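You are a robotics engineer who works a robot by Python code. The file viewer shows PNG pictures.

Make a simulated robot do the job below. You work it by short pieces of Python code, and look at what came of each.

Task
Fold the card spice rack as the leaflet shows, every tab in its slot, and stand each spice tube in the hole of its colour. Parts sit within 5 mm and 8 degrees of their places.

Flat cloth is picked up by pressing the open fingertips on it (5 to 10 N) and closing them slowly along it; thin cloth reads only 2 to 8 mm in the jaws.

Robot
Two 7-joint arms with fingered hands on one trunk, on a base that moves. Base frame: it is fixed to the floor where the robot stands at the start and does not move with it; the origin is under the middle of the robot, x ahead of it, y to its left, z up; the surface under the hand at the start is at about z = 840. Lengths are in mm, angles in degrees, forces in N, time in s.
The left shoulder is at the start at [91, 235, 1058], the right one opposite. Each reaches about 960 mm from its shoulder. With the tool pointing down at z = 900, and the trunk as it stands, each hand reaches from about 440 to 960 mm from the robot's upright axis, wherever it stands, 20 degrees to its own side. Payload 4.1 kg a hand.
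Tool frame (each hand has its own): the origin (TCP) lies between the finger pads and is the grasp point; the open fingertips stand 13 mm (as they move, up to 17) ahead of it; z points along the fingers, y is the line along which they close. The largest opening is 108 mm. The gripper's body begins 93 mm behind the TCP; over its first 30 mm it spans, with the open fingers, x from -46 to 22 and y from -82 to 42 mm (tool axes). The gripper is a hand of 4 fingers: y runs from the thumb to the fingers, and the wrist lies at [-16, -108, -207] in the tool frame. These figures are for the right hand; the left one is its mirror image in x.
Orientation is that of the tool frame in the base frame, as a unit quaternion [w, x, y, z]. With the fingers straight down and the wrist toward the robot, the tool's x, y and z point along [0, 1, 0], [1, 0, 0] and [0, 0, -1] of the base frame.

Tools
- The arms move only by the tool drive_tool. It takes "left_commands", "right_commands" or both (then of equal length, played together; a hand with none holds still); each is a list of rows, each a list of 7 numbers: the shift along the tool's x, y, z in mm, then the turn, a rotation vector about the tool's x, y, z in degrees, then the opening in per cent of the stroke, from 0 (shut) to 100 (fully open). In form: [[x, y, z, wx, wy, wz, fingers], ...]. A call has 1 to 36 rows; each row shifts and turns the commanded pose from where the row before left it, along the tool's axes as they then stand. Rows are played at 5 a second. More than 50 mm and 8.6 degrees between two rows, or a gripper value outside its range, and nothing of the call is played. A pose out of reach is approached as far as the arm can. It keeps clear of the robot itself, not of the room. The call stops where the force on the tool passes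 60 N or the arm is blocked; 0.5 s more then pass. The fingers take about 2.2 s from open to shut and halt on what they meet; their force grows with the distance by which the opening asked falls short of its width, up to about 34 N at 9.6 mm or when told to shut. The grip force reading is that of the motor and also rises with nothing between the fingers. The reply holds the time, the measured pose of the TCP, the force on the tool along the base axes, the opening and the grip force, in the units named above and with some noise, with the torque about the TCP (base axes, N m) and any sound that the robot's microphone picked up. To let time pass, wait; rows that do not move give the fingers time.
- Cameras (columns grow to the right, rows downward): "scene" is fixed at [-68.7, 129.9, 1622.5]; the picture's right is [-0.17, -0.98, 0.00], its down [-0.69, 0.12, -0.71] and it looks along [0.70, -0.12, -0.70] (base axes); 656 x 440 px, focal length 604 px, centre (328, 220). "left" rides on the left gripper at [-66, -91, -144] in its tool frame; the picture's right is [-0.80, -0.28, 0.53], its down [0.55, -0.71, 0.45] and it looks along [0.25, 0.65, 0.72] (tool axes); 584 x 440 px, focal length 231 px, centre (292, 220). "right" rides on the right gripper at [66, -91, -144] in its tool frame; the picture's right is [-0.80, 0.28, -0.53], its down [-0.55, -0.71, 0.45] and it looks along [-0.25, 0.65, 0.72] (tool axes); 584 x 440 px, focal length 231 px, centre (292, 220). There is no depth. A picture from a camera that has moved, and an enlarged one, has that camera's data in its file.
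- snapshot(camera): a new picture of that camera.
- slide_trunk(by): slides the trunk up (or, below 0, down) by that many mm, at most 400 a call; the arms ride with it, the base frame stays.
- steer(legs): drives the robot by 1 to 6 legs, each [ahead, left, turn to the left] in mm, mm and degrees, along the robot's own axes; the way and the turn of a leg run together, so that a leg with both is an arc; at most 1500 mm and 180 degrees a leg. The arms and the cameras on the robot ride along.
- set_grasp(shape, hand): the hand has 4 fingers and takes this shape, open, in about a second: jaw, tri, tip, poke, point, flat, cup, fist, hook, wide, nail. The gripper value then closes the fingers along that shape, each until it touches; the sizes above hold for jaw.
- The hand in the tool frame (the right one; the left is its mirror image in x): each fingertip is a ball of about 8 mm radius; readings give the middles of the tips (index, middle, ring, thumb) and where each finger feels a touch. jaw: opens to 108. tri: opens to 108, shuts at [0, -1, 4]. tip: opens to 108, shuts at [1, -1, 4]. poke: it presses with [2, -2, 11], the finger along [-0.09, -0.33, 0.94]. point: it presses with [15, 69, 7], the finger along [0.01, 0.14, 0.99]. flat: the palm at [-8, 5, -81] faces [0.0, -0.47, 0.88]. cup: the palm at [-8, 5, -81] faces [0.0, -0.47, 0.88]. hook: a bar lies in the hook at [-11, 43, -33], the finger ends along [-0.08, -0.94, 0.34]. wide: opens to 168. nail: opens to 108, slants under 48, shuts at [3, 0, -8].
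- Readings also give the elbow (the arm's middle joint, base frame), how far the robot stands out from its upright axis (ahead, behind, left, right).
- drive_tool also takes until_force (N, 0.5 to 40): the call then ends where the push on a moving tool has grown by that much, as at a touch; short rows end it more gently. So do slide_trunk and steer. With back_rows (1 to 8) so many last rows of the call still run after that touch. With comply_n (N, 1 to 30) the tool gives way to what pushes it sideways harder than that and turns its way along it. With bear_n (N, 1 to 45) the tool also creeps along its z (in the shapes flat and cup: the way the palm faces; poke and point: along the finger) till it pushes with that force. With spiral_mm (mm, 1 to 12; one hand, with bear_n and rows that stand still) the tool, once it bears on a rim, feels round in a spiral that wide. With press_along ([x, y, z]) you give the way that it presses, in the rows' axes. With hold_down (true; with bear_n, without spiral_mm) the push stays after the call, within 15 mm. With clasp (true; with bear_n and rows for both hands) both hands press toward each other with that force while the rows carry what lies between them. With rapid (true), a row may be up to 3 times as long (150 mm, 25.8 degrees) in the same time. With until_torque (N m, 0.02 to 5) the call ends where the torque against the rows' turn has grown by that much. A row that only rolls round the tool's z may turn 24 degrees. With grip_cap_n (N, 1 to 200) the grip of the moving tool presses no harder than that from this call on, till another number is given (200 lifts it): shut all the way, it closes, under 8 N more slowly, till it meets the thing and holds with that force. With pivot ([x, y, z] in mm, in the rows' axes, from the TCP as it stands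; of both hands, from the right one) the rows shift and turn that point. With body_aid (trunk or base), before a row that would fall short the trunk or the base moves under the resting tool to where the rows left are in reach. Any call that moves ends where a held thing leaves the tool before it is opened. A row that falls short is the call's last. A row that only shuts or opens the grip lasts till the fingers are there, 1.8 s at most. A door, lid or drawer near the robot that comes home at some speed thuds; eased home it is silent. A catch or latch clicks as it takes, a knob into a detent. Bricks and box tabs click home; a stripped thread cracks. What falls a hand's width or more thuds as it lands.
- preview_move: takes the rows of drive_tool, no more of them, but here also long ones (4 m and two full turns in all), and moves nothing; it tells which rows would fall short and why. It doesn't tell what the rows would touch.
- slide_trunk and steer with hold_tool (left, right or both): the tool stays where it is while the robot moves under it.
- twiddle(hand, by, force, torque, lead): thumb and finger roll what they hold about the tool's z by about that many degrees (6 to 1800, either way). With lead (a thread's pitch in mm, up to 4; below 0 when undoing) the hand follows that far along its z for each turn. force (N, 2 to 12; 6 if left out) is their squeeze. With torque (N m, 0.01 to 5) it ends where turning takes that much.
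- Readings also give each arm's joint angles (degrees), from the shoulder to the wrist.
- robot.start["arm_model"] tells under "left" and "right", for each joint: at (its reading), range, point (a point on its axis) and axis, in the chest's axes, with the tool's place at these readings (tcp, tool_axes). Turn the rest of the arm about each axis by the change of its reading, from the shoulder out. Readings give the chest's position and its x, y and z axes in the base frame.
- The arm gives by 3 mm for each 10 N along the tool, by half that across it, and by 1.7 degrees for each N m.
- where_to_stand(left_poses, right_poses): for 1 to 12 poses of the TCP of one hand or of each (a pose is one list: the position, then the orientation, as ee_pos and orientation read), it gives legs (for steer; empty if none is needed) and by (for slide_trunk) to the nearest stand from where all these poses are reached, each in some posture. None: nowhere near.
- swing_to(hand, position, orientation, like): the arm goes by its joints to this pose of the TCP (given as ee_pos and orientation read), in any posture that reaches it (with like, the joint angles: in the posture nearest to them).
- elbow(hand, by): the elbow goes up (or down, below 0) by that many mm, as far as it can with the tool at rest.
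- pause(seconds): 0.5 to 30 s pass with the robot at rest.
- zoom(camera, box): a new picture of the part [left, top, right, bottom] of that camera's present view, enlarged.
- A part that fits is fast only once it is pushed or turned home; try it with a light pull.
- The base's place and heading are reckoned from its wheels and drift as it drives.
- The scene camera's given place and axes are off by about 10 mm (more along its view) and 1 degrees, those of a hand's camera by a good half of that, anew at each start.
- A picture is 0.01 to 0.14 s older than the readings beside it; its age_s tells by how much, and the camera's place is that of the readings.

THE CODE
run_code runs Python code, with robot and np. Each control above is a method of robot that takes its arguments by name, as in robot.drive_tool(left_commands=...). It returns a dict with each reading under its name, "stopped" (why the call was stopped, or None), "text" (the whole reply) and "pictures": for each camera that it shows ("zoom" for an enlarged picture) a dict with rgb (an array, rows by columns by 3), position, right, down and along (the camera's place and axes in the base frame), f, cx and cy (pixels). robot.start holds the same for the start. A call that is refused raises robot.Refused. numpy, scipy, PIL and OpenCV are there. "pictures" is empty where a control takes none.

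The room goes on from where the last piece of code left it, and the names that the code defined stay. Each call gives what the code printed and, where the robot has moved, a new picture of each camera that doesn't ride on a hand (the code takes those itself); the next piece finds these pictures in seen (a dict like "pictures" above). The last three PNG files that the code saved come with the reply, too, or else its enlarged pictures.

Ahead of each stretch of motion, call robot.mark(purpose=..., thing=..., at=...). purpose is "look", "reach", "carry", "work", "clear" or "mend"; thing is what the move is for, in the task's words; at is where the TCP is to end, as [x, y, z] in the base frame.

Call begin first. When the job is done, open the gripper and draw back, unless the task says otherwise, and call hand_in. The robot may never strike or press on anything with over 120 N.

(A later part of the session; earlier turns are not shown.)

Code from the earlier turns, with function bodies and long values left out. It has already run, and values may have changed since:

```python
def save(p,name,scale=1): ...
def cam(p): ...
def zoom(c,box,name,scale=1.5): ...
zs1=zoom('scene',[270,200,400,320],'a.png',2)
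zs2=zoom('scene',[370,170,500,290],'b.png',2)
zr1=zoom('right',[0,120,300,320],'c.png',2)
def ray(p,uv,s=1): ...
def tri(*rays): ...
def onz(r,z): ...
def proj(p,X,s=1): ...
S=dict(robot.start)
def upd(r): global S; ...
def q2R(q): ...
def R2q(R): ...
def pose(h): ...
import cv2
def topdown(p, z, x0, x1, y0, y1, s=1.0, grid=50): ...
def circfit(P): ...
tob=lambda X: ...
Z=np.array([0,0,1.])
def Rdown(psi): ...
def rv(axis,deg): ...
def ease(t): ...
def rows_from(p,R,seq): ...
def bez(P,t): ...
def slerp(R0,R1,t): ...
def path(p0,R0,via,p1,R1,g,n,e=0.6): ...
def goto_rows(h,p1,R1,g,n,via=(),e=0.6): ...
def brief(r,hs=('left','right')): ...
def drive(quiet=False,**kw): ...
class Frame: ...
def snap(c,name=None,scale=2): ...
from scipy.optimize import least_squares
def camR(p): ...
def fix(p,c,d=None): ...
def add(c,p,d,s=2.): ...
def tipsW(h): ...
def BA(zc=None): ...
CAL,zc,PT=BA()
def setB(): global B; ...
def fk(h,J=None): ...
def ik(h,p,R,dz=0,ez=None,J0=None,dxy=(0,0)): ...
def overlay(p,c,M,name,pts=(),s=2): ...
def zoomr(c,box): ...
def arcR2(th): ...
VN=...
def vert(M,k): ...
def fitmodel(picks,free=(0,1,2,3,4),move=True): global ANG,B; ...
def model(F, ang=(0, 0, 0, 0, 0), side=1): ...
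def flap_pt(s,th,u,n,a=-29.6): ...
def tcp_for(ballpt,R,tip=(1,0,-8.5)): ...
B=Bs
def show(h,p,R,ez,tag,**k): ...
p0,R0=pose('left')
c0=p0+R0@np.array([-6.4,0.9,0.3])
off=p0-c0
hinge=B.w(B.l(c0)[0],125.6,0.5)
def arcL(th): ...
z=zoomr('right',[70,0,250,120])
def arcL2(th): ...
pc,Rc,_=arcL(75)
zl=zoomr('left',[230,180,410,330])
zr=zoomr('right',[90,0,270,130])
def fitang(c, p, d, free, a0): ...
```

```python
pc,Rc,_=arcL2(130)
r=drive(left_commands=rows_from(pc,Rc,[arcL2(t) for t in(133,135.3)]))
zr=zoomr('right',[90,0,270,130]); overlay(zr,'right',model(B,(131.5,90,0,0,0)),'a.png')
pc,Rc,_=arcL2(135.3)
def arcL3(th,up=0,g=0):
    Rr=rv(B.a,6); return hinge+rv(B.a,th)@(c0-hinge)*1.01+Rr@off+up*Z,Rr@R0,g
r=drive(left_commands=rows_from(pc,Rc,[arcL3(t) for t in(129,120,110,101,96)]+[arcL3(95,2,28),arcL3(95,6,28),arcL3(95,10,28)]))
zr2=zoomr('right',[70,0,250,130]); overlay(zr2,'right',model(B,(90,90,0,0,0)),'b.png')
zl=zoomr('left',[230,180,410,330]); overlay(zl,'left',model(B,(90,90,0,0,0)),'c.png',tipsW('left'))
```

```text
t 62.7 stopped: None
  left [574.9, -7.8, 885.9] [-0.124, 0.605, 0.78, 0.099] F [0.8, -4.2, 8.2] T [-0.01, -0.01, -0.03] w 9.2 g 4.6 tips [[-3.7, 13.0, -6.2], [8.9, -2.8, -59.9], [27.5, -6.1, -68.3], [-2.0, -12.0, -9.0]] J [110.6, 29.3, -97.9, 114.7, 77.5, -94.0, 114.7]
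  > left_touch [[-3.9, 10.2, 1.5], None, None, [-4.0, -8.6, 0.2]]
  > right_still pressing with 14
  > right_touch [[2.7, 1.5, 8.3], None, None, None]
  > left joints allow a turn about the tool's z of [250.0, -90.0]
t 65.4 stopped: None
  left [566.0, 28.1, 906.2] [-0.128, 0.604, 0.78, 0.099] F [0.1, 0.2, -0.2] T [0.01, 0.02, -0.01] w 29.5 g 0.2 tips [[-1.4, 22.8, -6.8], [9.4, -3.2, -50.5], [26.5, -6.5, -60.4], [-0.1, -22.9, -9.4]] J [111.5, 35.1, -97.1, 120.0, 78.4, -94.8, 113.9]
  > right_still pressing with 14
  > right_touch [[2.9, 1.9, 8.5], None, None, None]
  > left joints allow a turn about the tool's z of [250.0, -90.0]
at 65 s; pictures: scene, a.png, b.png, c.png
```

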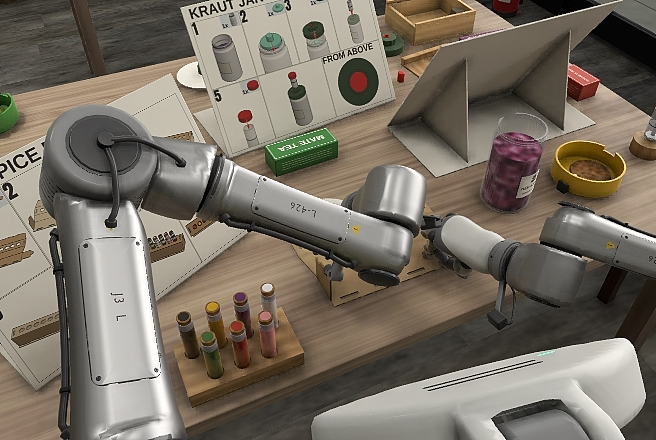

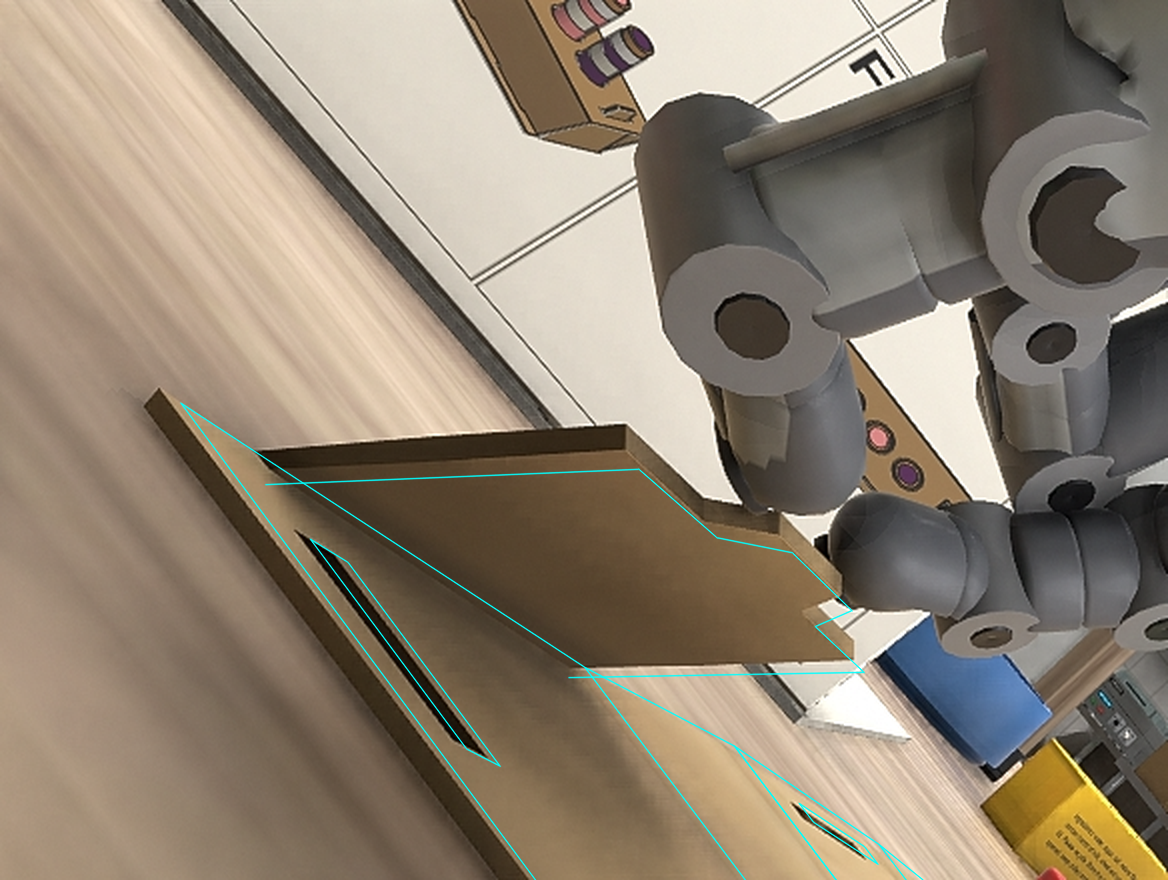

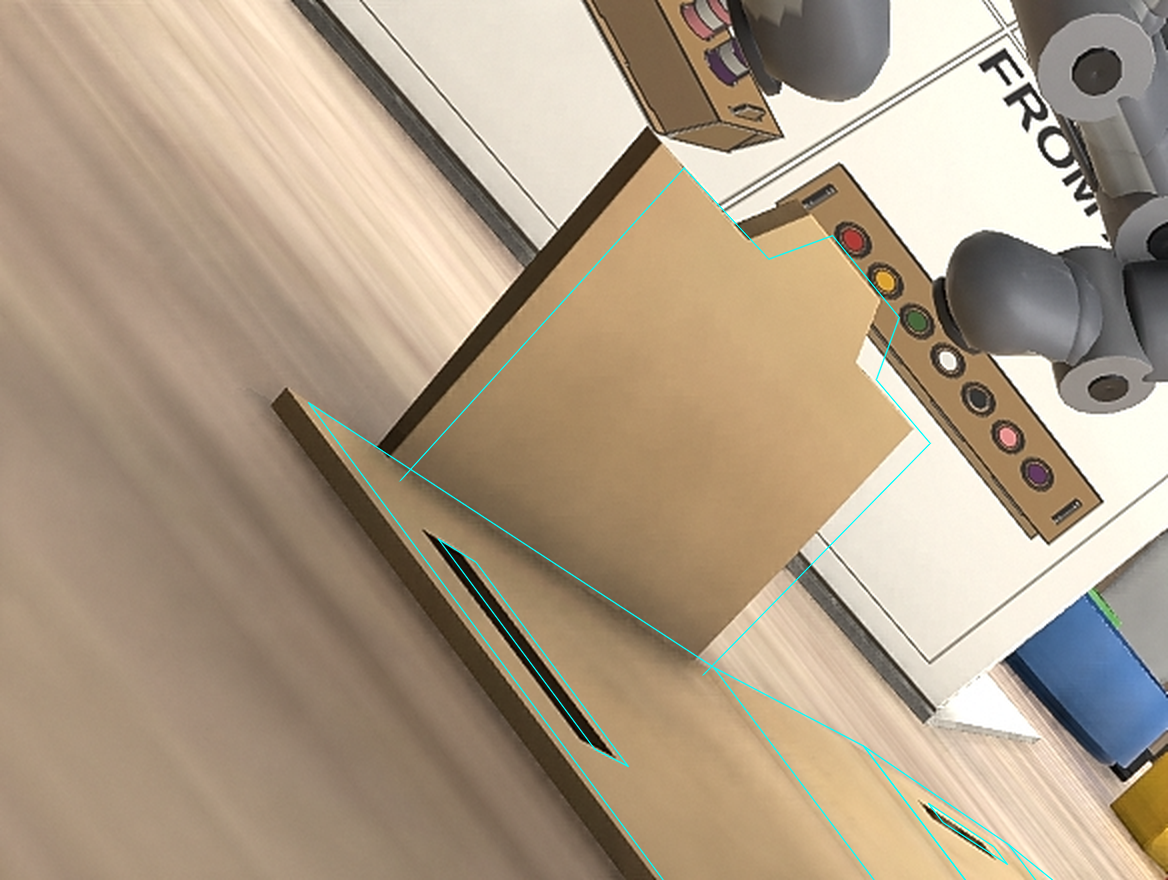

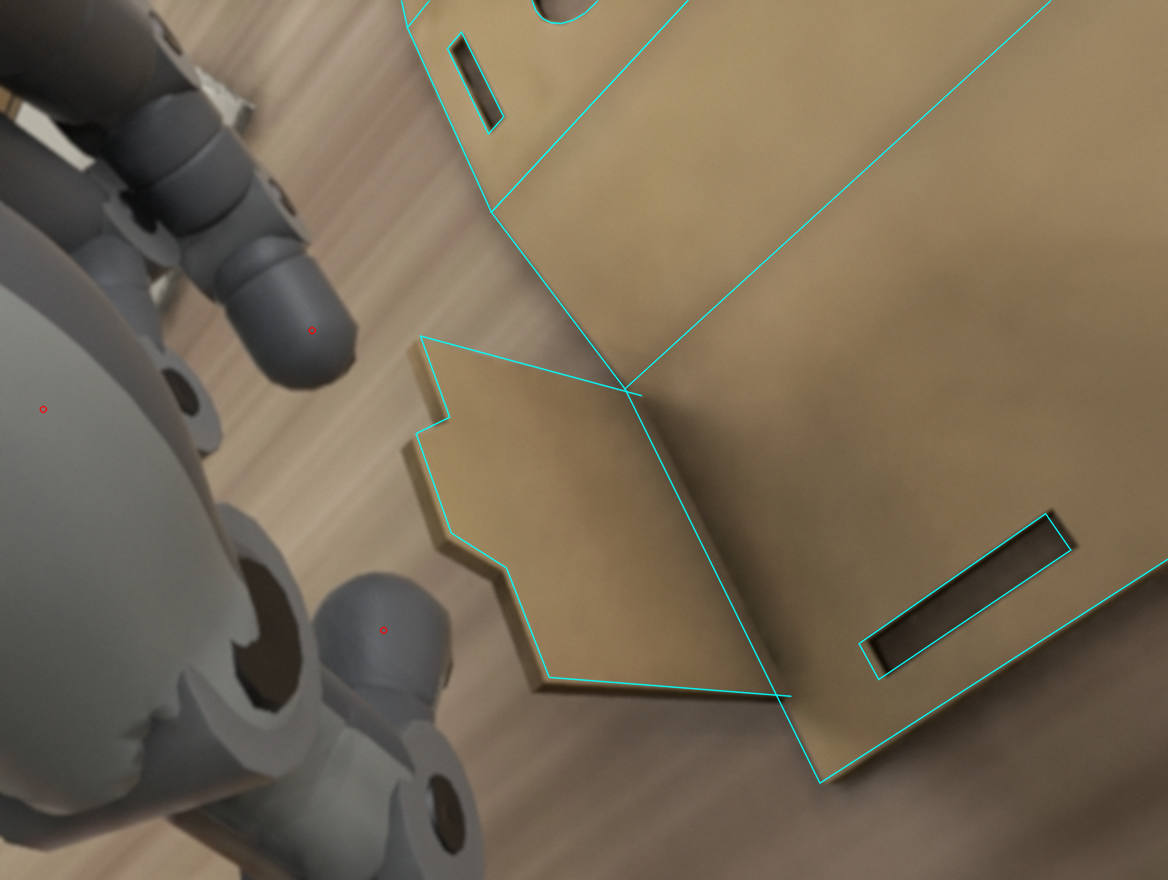

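```python
fitang('right',zr,{'FL':(160,388),'Lon':(625,449),'Ltbn':(702,520),'Lttn':(779,534),'Lof':(853,660),'s01':(296,529),'s03':(487,758)},(0,),(130,90,0,0,0))
fitang('right',zr2,{'FL':(287,387),'Lon':(662,141),'Ltbn':(749,237),'Lttn':(810,213),'Lttf':(881,298),'Ltbf':(857,362),'Lof':(913,428),'s01':(423,529),'s03':(616,760)},(0,),(89,90,0,0,0))
fitang('left',zl,{'FL':(823,781),'Lon':(547,679),'Ltbn':(504,569),'Lttn':(450,535),'Lttf':(415,436),'Lof':(419,338),'s00':(867,638),'s01':(887,677),'s02':(1077,545),'s03':(1052,509)},(0,),(89,90,0,0,0))
zs=zoomr('scene',[290,240,370,310]); overlay(zs,'scene',model(B,(90,90,0,0,0)),'c.png')
```

```text
ang [130.6] cam [ 0.3  0.6  0.9 -0.   0.2  0.1] res [ 0.3  0.3 -0.   0.1  0.3  0.   0.2  0.1  0.  -0.3 -0.5 -0.2 -0.3 -0.2]
ang [88.] cam [-0.9  0.4  1.7  0.1  0.4  0.1] res [ 0.3  0.4  0.   0.2 -0.1 -0.   0.3 -0.1 -0.2 -0.2  0.2 -0.1  0.  -0.1 -0.3 -0.1 -0.3 -0.1]
ang [88.5] cam [-0.4  0.8  0.4  0.  -0.1  0. ] res [ 0.4 -0.2  0.1 -0.   0.1  0.  -0.1  0.  -0.1  0.   0.1 -0.1 -0.3  0.3 -0.3 -0.2  0.1  0.1  0.1  0. ]
at 65 s; pictures: c.png
```

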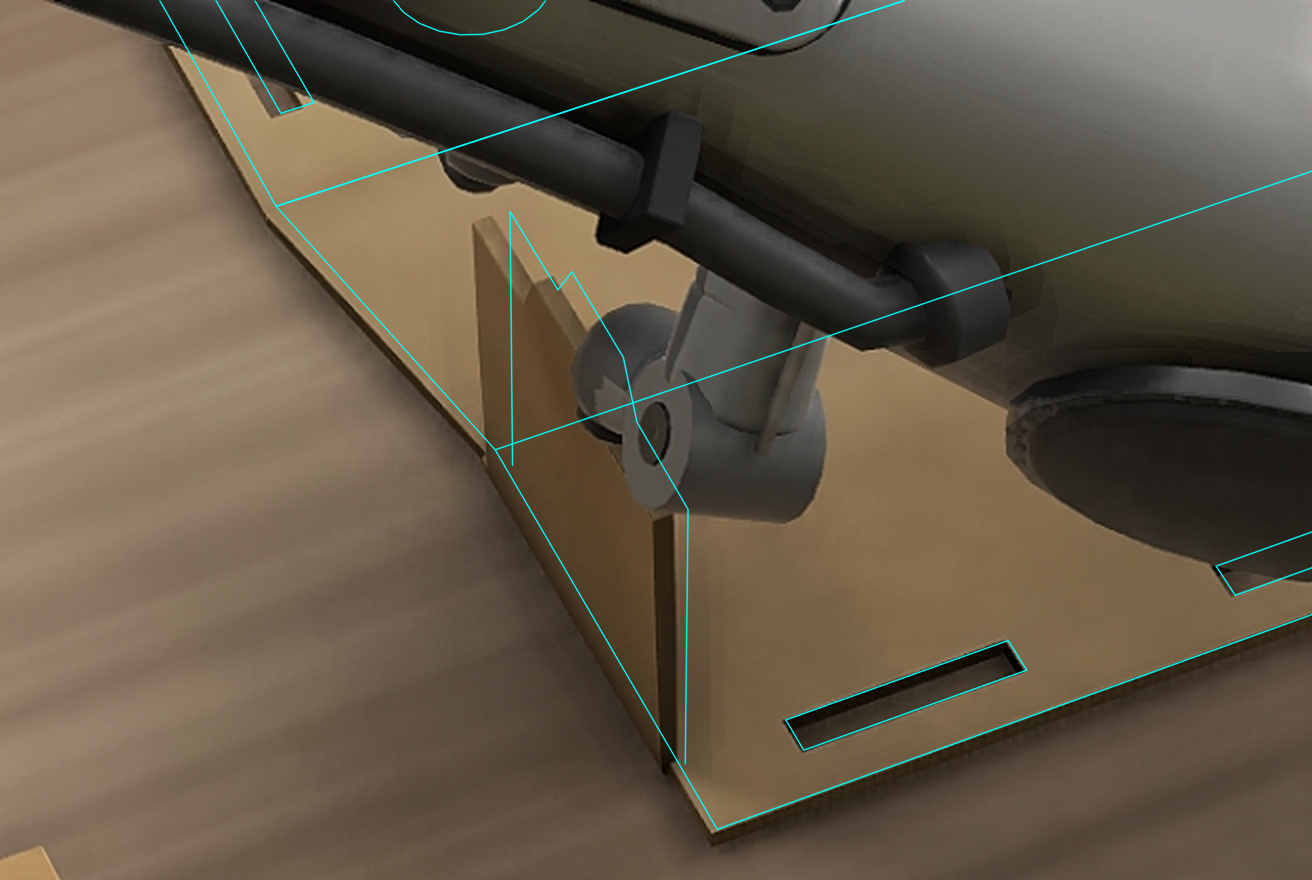

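```python
B0=Frame([628.7,-87.5,841.3],15.5515)
for p,c,uvs in((zs1,'scene',[(346,283),(363,278),(410,352),(391,359)]),(zs2,'scene',[(501,208),(518,204),(574,269),(556,274)]),(zr1,'right',[(443,201),(460,205),(425,255),(409,251)]),(zs1,'scene',[(695,708),(825,660),(834,677),(704,726)]),(zs2,'scene',[(676,661),(793,618),(804,633),(689,676)]),(zs1,'scene',[(317,82),(412,53),(421,56),(313,91)])):
    print([B0.l(onz(ray(fix(p,c),uv,2),843.34))[:2] for uv in uvs])
z=zoomr('left',[290,175,325,215]); save(z,'a.png',1.5); zsl=z
```

```text
[array([ 96.6, 127.8]), array([ 96.4, 123.4]), array([ 69. , 122.9]), array([ 68.8, 127.9])]
[array([  96.9, -122.9]), array([  96.4, -127.7]), array([  68.9, -127.7]), array([  69.3, -122.5])]
[array([ 95. , 128.1]), array([ 96.2, 122.8]), array([ 68.3, 122.7]), array([ 67.6, 127.5])]
[array([-56.8, 109.1]), array([-57. ,  76.8]), array([-62.1,  77.2]), array([-62.2, 109.5])]
[array([-56.7, -77.5]), array([ -56.9, -110.1]), array([ -62. , -109.7]), array([-62. , -77.7])]
[array([165.2, 106.6]), array([164.9,  80.5]), array([162.9,  78.9]), array([162.6, 108.9])]
at 65 s; pictures: a.png
```

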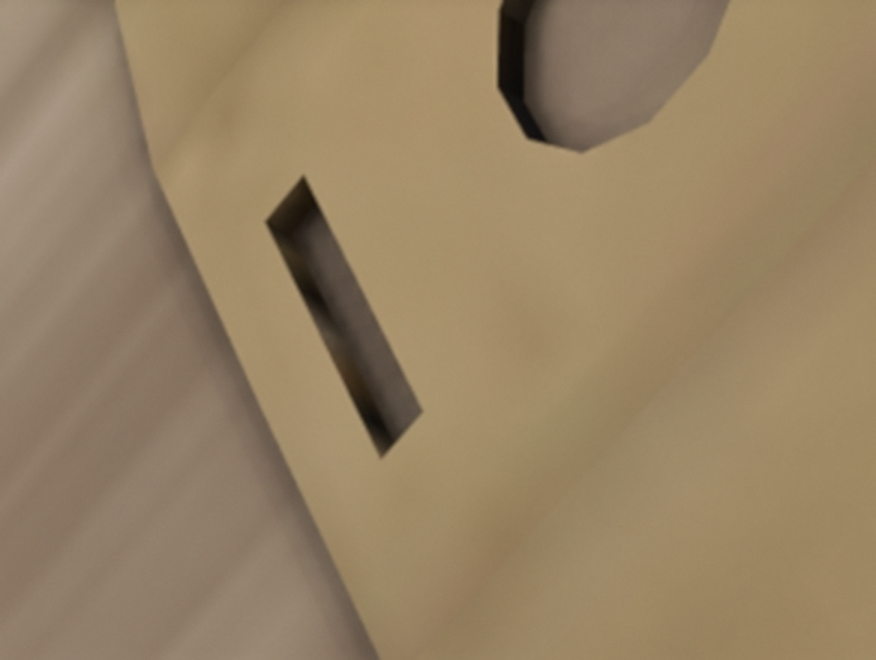

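```python
robot.mark(purpose='work',thing='crease the left end flap until it rests upright',at=list(B.w(-29.6,106,33)))
p,R=pose('left'); RL=rv(B.a,12)@Rdown(B.psi)
tl=lambda t,u=43,n=9.6:(tcp_for(flap_pt(1,t,u,n),RL,(-1,0,-8.3)),RL,22)
st=tl(83,43,11)[0]
seq=path(p,R,[p+16*B.b+2*Z,st+6*B.b+22*Z],st,RL,lambda t:28 if t<0.5 else 22,5,e=0.3)
seq+=[tl(t) for t in(90,99,108,117,123,127,128.5)]
r=drive(left_commands=rows_from(p,R,seq))
zr=zoomr('right',[90,0,270,130]); overlay(zr,'right',model(B,(131.5,90,0,0,0)),'a.png')
```

```text
t 68.2 stopped: None
  left [571.7, 9.3, 872.1] [-0.081, 0.606, 0.789, 0.062] F [-0.2, 0.2, 0.4] T [-0.04, -0.03, 0.0] w 24.4 g 0.1 tips [[-2.1, 20.2, -8.1], [9.4, -3.2, -50.5], [27.4, -8.0, -60.1], [-0.4, -20.0, -9.3]] J [107.5, 34.4, -97.8, 120.6, 72.0, -90.7, 120.0]
  > left_touch [[-5.8, 18.6, -0.5], None, None, None]
  > right_still pressing with 14
  > right_touch [[3.0, 2.6, 9.0], None, None, None]
  > left joints allow a turn about the tool's z of [260.0, -90.0]
at 68 s; pictures: scene, a.png
```

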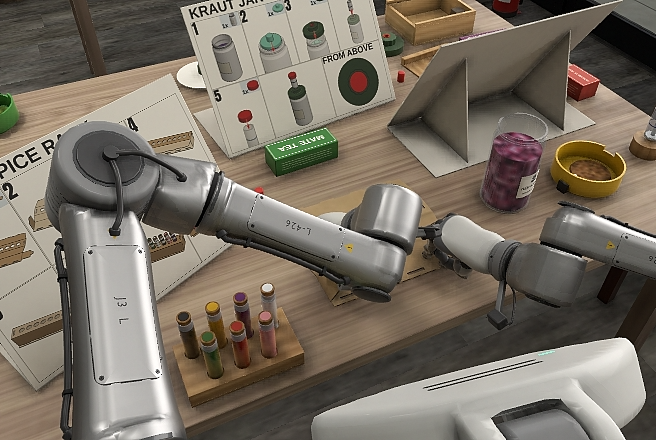

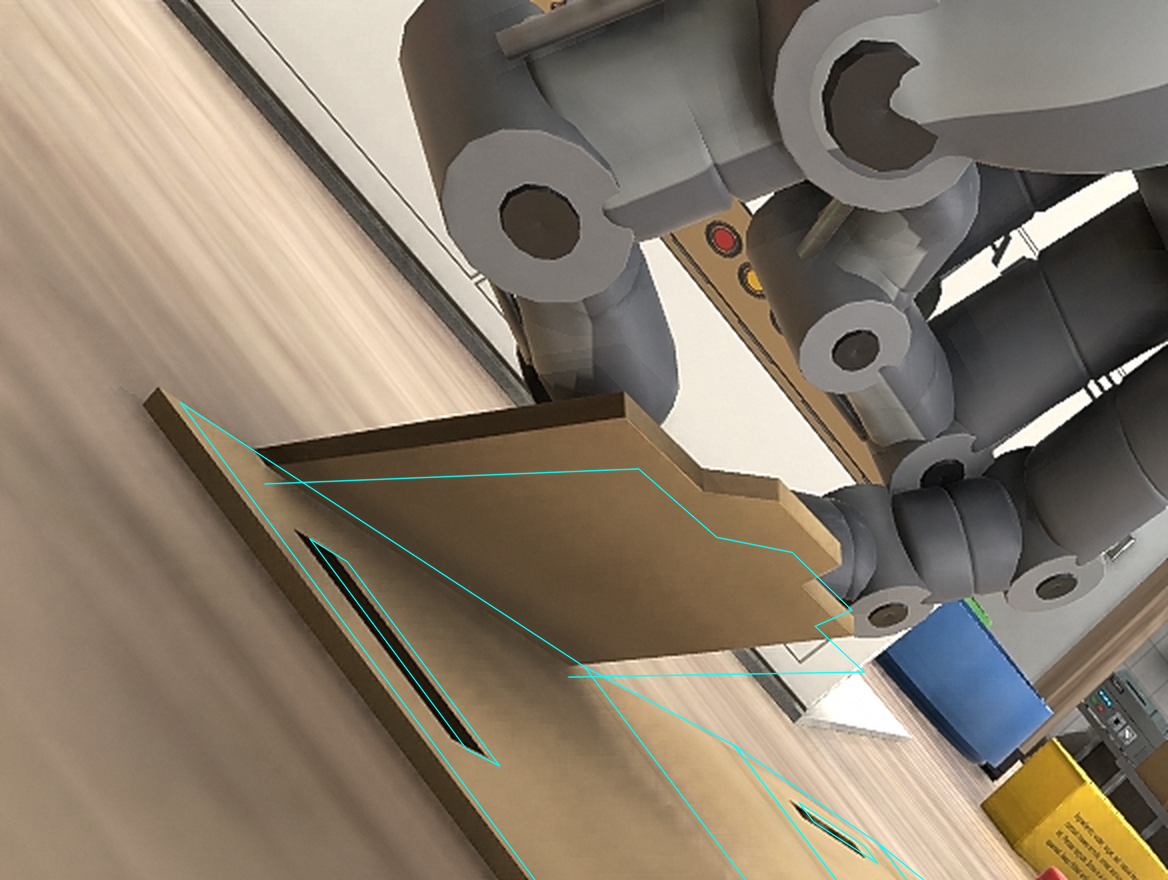

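```python
def edge_y(p,x,y0,y1):
    g=cv2.GaussianBlur(p['rgb'].astype(np.float32).mean(2),(0,0),0.7); col=g[:,int(x/2)-3:int(x/2)+4].mean(1); d=np.diff(col)
    a,b=int(y0/2),int(y1/2); i=a+np.argmax(d[a:b]); den=d[i-1]-2*d[i]+d[i+1]
    return 2*(i+1+0.5*(d[i-1]-d[i+1])/den)
def inner_edge(p):
    # the dark cut edge: find its darkest row, then its lower border
    g=p['rgb'].astype(np.float32).mean(2); col=g[:,287:294].mean(1); i=190+np.argmin(col[190:245]); return edge_y(p,580,2*i,2*i+34)
y0=inner_edge(zr); print(y0)
cur=128.5
r=drive(left_commands=rows_from(*tl(cur)[:2],[tl(cur+2.5),tl(cur+4.3)]),quiet=True); cur+=4.3
z=zoomr('right',[90,0,270,130]); y1=inner_edge(z); a1=126.3+(y1-y0)/6.2; print(y1,a1)
d=float(np.clip(132.3-a1,0,3))
if d>0.3:
    r=drive(left_commands=rows_from(*tl(cur)[:2],[tl(cur+d)]),quiet=True); cur+=d
    z=zoomr('right',[90,0,270,130]); y1=inner_edge(z); print(y1,126.3+(y1-y0)/6.2)
overlay(z,'right',model(B,(131.5,90,0,0,0)),'a.png')
r=drive(left_commands=rows_from(*tl(cur)[:2],[tl(t) for t in(128,119,109,99,91,86)]))
zr2=zoomr('right',[70,0,250,130]); overlay(zr2,'right',model(B,(90,90,0,0,0)),'b.png')
zl=zoomr('left',[230,180,410,330]); overlay(zl,'left',model(B,(90,90,0,0,0)),'c.png',tipsW('left'))
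```

```text
423.7730938196182
454.0804237052798 131.18827901381638
458.01039614342153 131.8221455360973
t 71.2 stopped: None
  left [562.2, 39.4, 876.7] [-0.079, 0.606, 0.789, 0.062] F [0.1, -0.6, 0.0] T [0.01, 0.01, 0.01] w 24.9 g 0.1 tips [[-1.7, 19.4, -8.0], [9.4, -3.2, -50.5], [27.4, -8.0, -60.1], [-0.4, -20.0, -9.3]] J [106.9, 39.1, -98.2, 125.7, 70.6, -91.0, 120.3]
  > right_still pressing with 14
  > right_touch [[2.9, 3.1, 9.2], None, None, None]
  > left joints allow a turn about the tool's z of [270.0, -90.0]
at 71 s; pictures: scene, a.png, b.png, c.png
```

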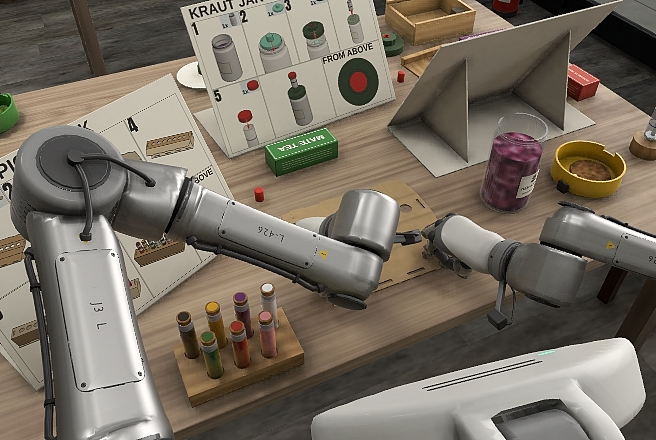

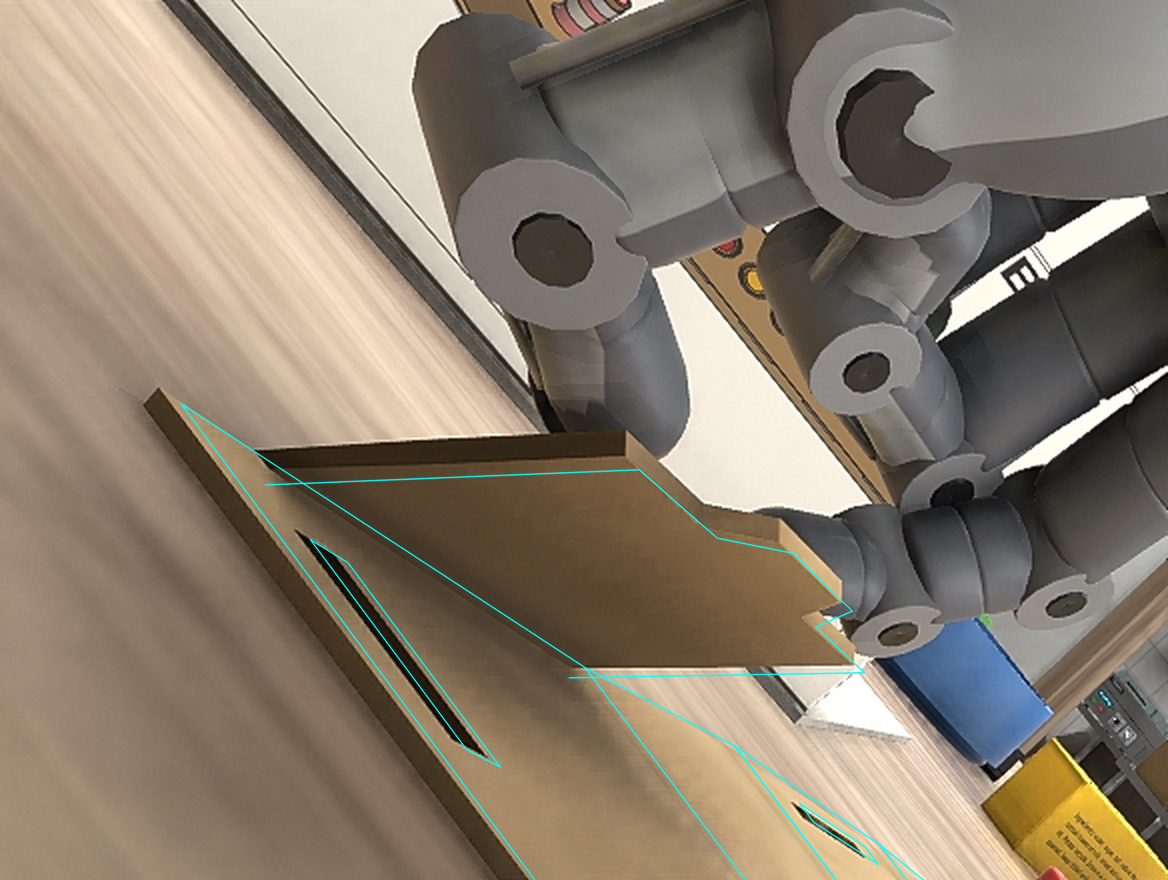

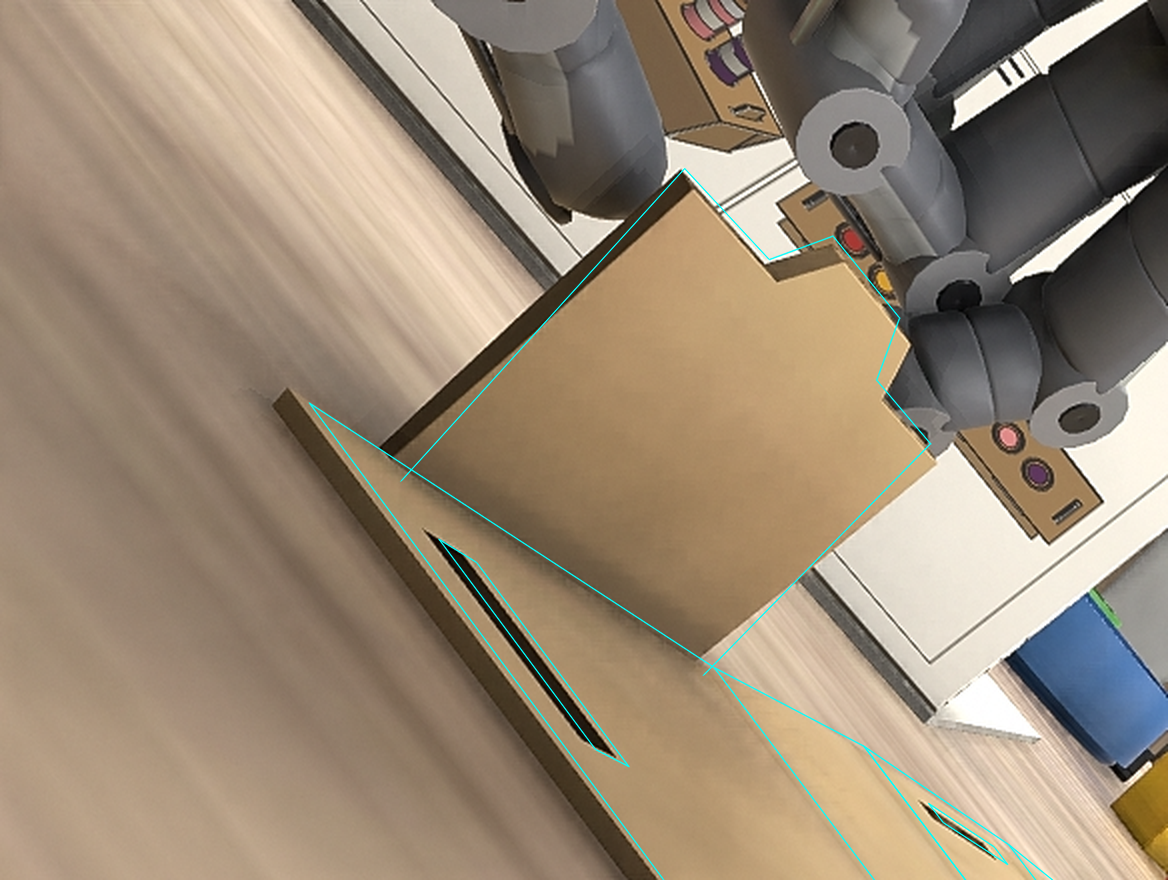

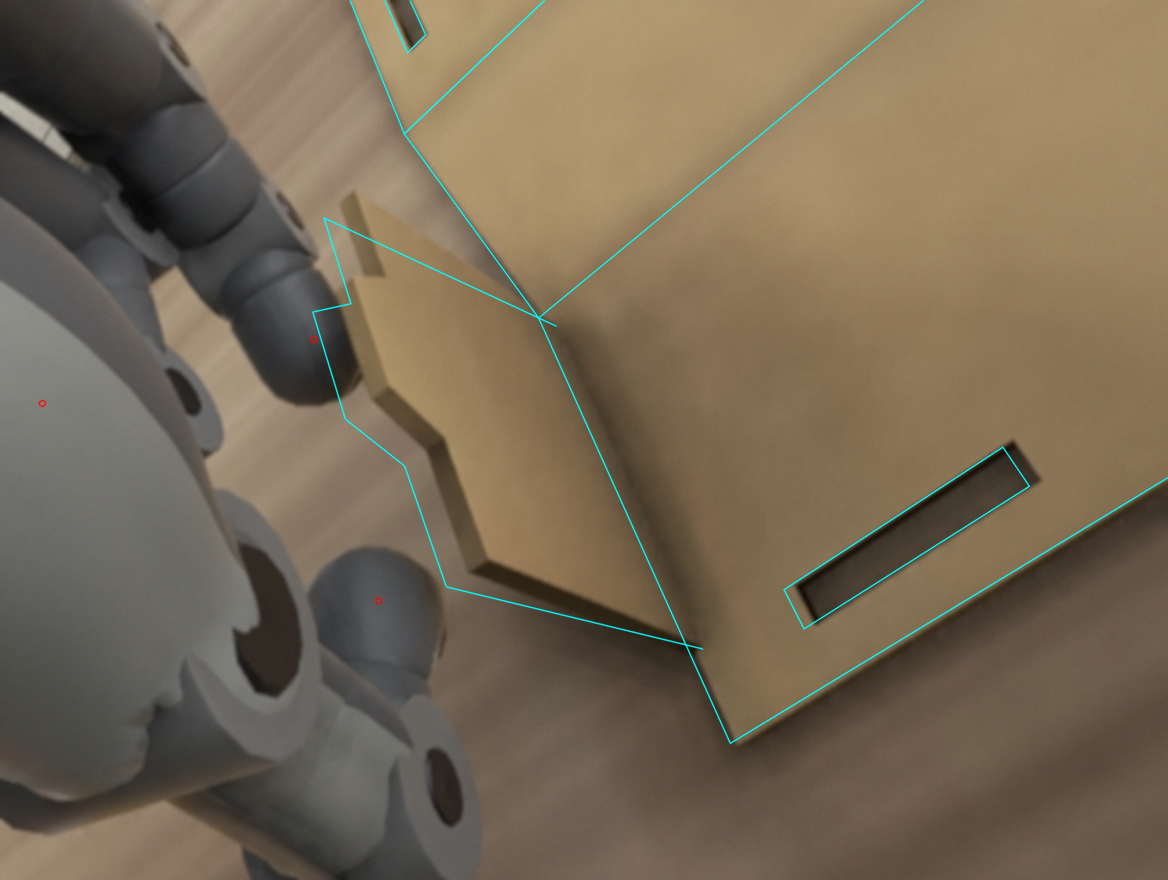

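```python
fitang('right',zr2,{'FL':(288,388),'Lon':(695,187),'Ltbn':(778,281),'Lttn':(843,261),'Lttf':(910,343),'Ltbf':(883,400),'Lof':(936,461),'s01':(424,529),'s03':(617,760)},(0,),(95,90,0,0,0))
r=upd(robot.pause(seconds=2))
zr3=zoomr('right',[70,0,250,130]); overlay(zr3,'right',model(B,(90,90,0,0,0)),'b.png')
```

```text
ang [95.6] cam [-1.   0.2  1.  -0.   0.5  0.1] res [ 0.3  0.3 -0.3  0.3 -0.1 -0.2  0.3 -0.   0.1 -0.2  0.1 -0.1  0.1  0.2 -0.3 -0.1 -0.3 -0.2]
at 73 s; pictures: scene, b.png
```

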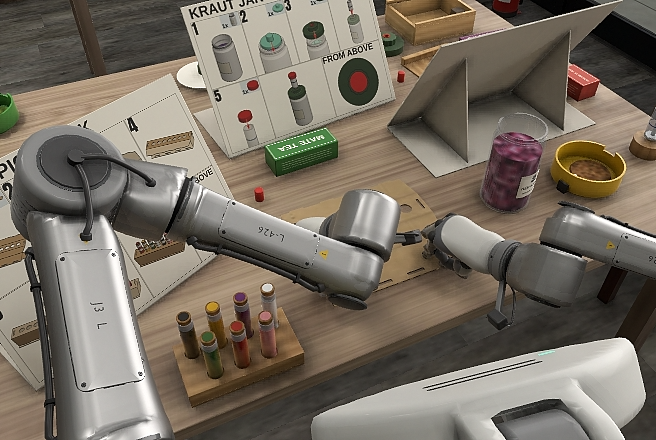

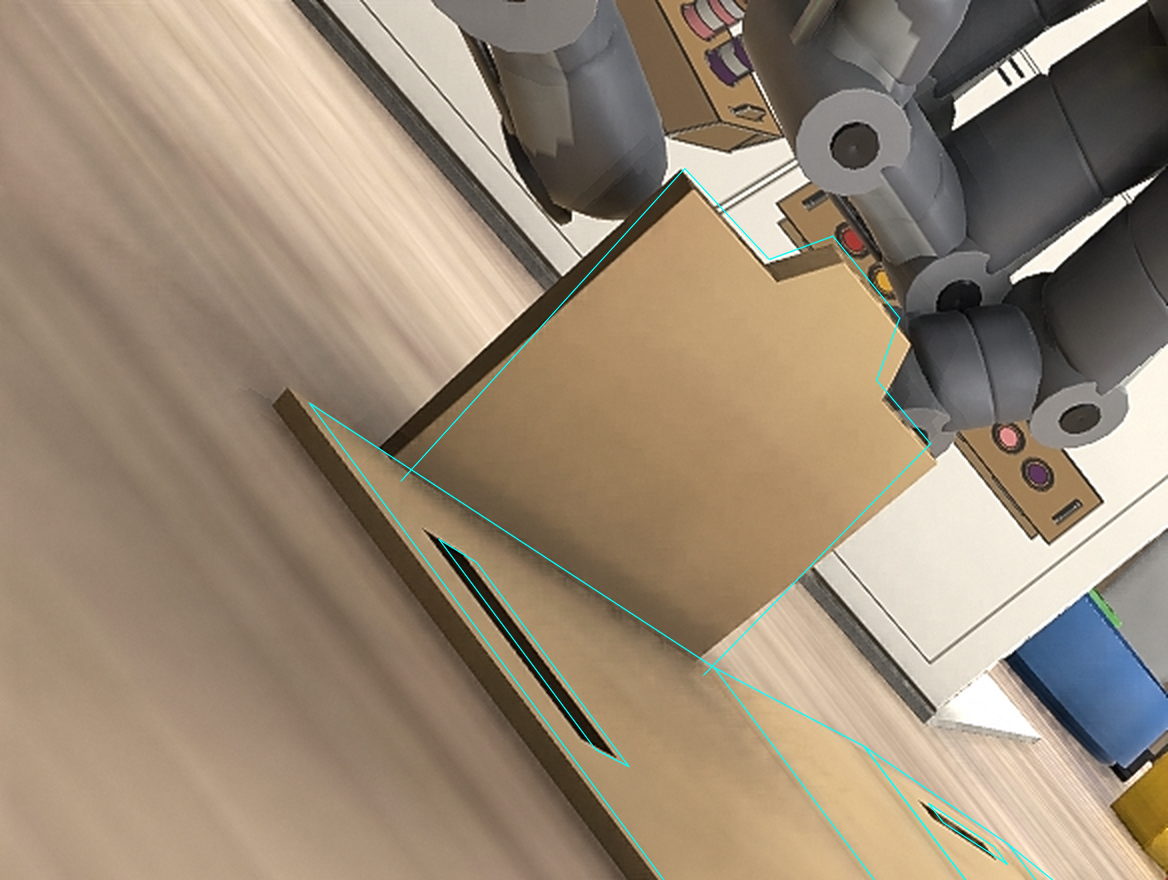

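```python
def dark_x(p,y=270,x0=480,x1=660):
    g=p['rgb'].astype(np.float32).mean(2)[int(y/2)]; a,b=x0//2,x1//2
    gg=np.convolve(g,np.ones(5)/5,'same'); 
    i=a+np.argmin(gg[a:b]); 
    d=np.diff(g); j=i+np.argmax(d[i:i+12]); return 2*(j+1)
def flapL_angle():
    z=zoomr('right',[70,0,250,130]); x=dark_x(z,330,440,600); return x,z
x956=dark_x(zr3,330,440,600); print('edge at 95.6:',x956)
# model slope of that edge crossing, px per degree
def cross(th,y=330):
    q=fix(zr3,'right'); M=model(B,(th,90,0,0,0)); a,b=proj(q,M['L'][7],2),proj(q,M['L'][6],2); a=a-[17,10]; b=b-[17,10]; return a[0]+(b[0]-a[0])*(y-a[1])/(b[1]-a[1])
print([round(cross(t),1) for t in(88.2,90,95.6)]); sl=(cross(95.6)-cross(90))/5.6
robot.mark(purpose='mend',thing='set the left end flap back to upright',at=list(B.w(-29.6,116,38)))
ti=lambda t,n=9.8:(tcp_for(flap_pt(1,t,44.5,-n),RL,(-1,0,-8.3)),RL,28)
p,R=pose('left'); st=ti(100)[0]
seq=path(p,R,[p+34*Z+3*B.b,st+36*Z-3*B.b],st,RL,28,7,e=0.3)+[ti(96),ti(93)]
print([B.l(s[0]) for s in seq])
r=drive(left_commands=rows_from(p,R,seq))
x,z=flapL_angle(); print(x,95.6+(x-x956)/sl); overlay(z,'right',model(B,(90,90,0,0,0)),'b.png')
```

```text
edge at 95.6: 536
[np.float64(504.7), np.float64(512.1), np.float64(539.1)]
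[array([-29.6, 140. ,  46. ]), array([-29.6, 136.3,  55.3]), array([-29.6, 129.6,  60.7]), array([-29.6, 121.7,  60.9]), array([-29.6, 115. ,  55.6]), array([-29.6, 111.3,  46.1]), array([-29.6, 110.9,  35.1]), array([-29.6, 113.9,  36.2]), array([-29.6, 116.2,  36.9])]
t 75.4 stopped: None
  left [565.2, 12.6, 885.5] [-0.081, 0.61, 0.786, 0.06] F [-5.7, -4.9, 19.4] T [0.03, 0.3, 0.06] w 29.2 g 0.1 tips [[-1.5, 17.3, -9.4], [9.6, -3.0, -55.1], [27.4, -8.1, -63.1], [0.3, -21.7, -11.6]] J [108.1, 35.8, -96.8, 121.6, 73.0, -90.9, 118.7]
  > left_touch [[3.8, 14.3, -8.1], None, None, [4.7, -16.0, -3.8]]
  > right_still pressing with 14
  > right_touch [[2.7, 1.9, 8.6], None, None, None]
  > left joints allow a turn about the tool's z of [260.0, -90.0]
548 98.09114621639286
at 75 s; pictures: scene, b.png
```

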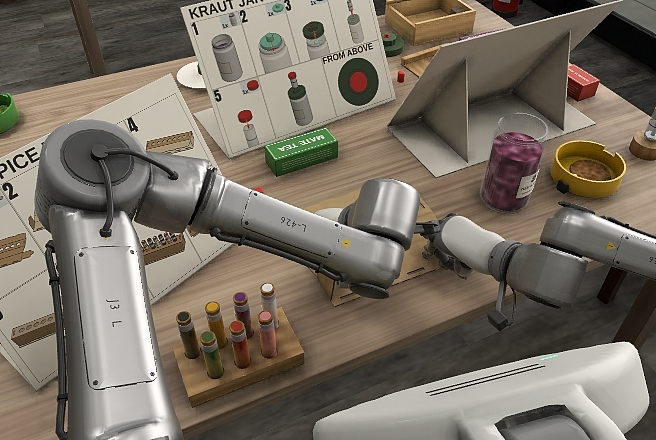

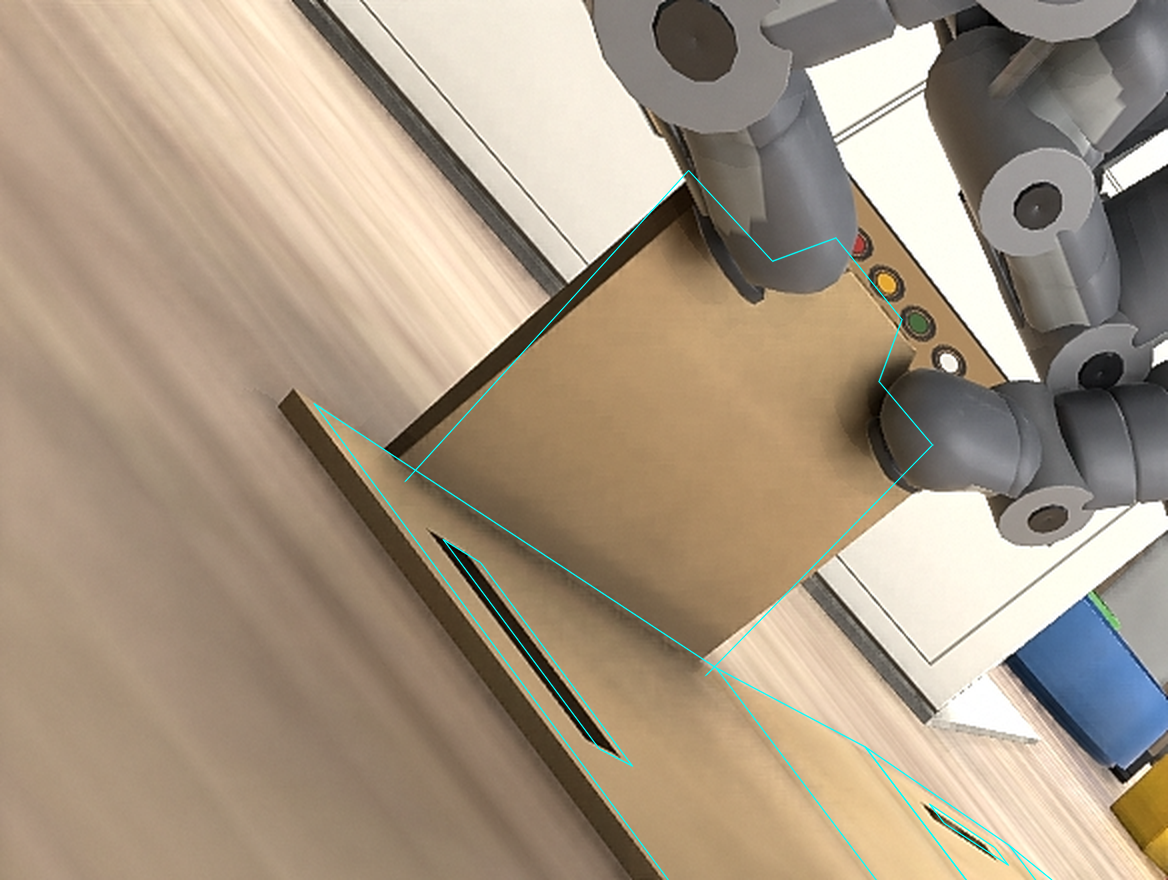

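```python
pc,Rc,_=ti(93)
seq=[(B.w(-29.6,113,46),RL,34),(B.w(-29.6,112,55),RL,34),(B.w(-29.6,106,55),RL,34),(B.w(-29.6,101,47),RL,32),(B.w(-29.6,102,37),RL,28),(B.w(-29.6,108,36),RL,28),ti(96),ti(93)]
r=drive(left_commands=rows_from(pc,Rc,seq))
print(B.l(pose('left')[0]))
x,z=flapL_angle(); print(x,95.6+(x-x956)/sl); overlay(z,'right',model(B,(90,90,0,0,0)),'b.png')
```

```text
t 77.5 stopped: None
  left [569.0, 17.1, 878.6] [-0.081, 0.61, 0.786, 0.062] F [0.4, 0.3, -0.6] T [0.0, -0.01, -0.01] w 31.1 g 0.1 tips [[-0.6, 22.7, -8.1], [9.0, -4.4, -50.8], [26.4, -8.1, -59.4], [-0.5, -23.3, -9.5]] J [107.8, 35.8, -97.8, 122.1, 72.0, -90.6, 119.6]
  > right_still pressing with 14
  > right_touch [[4.1, 1.4, 9.1], None, None, None]
  > left joints allow a turn about the tool's z of [260.0, -90.0]
[-28.5 117.3  37.3]
498 87.71137031475592
at 77 s; pictures: scene, b.png
```

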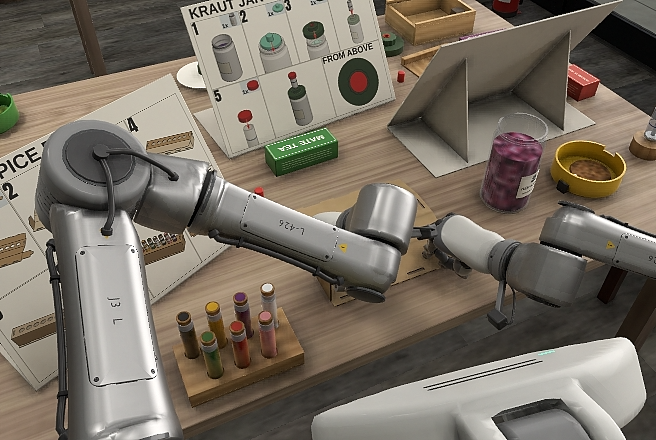

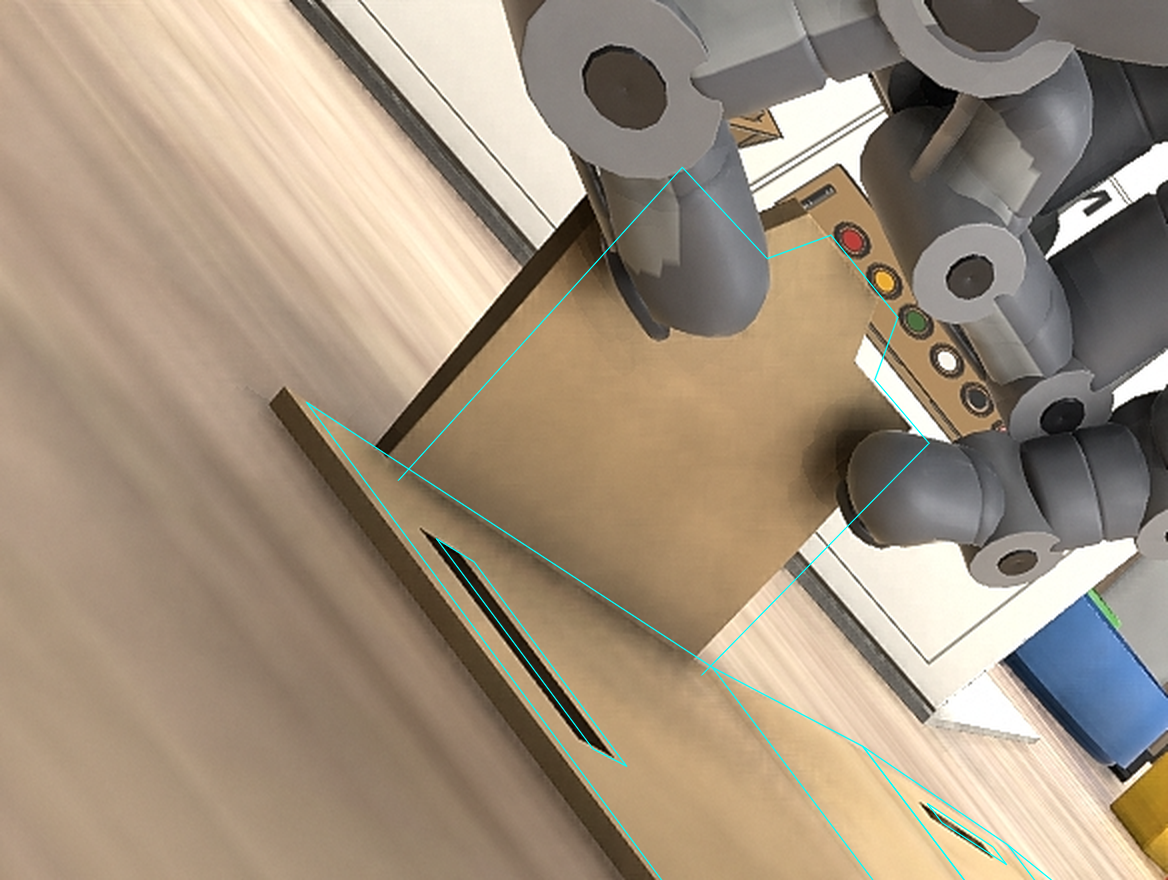

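```python
pc,Rc,_=ti(93)
r=drive(left_commands=rows_from(pc,Rc,[(B.w(-29.6,112,41),RL,28),(B.w(-29.6,110,53),RL,28),(B.w(-29.6,113,64),RL,28)]))
x,z=flapL_angle(); print(x,95.6+(x-x956)/sl); overlay(z,'right',model(B,(90,90,0,0,0)),'b.png')
zs=zoomr('scene',[420,195,500,265]); overlay(zs,'scene',model(B,(90,90,0,0,0)),'c.png')
```

```text
t 78.5 stopped: None
  left [568.5, 12.6, 903.7] [-0.081, 0.61, 0.786, 0.062] F [-0.9, 1.2, 0.6] T [-0.02, -0.03, 0.0] w 31.1 g 0.0 tips [[-0.6, 22.7, -8.1], [9.0, -4.4, -50.8], [26.4, -8.1, -59.4], [-0.5, -23.3, -9.5]] J [109.8, 36.4, -95.6, 121.6, 74.9, -91.6, 117.9]
  > right_still pressing with 14
  > right_touch [[3.4, 2.2, 8.6], None, None, None]
  > left joints allow a turn about the tool's z of [260.0, -90.0]
500 88.1265613508214
at 78 s; pictures: scene, b.png, c.png
```

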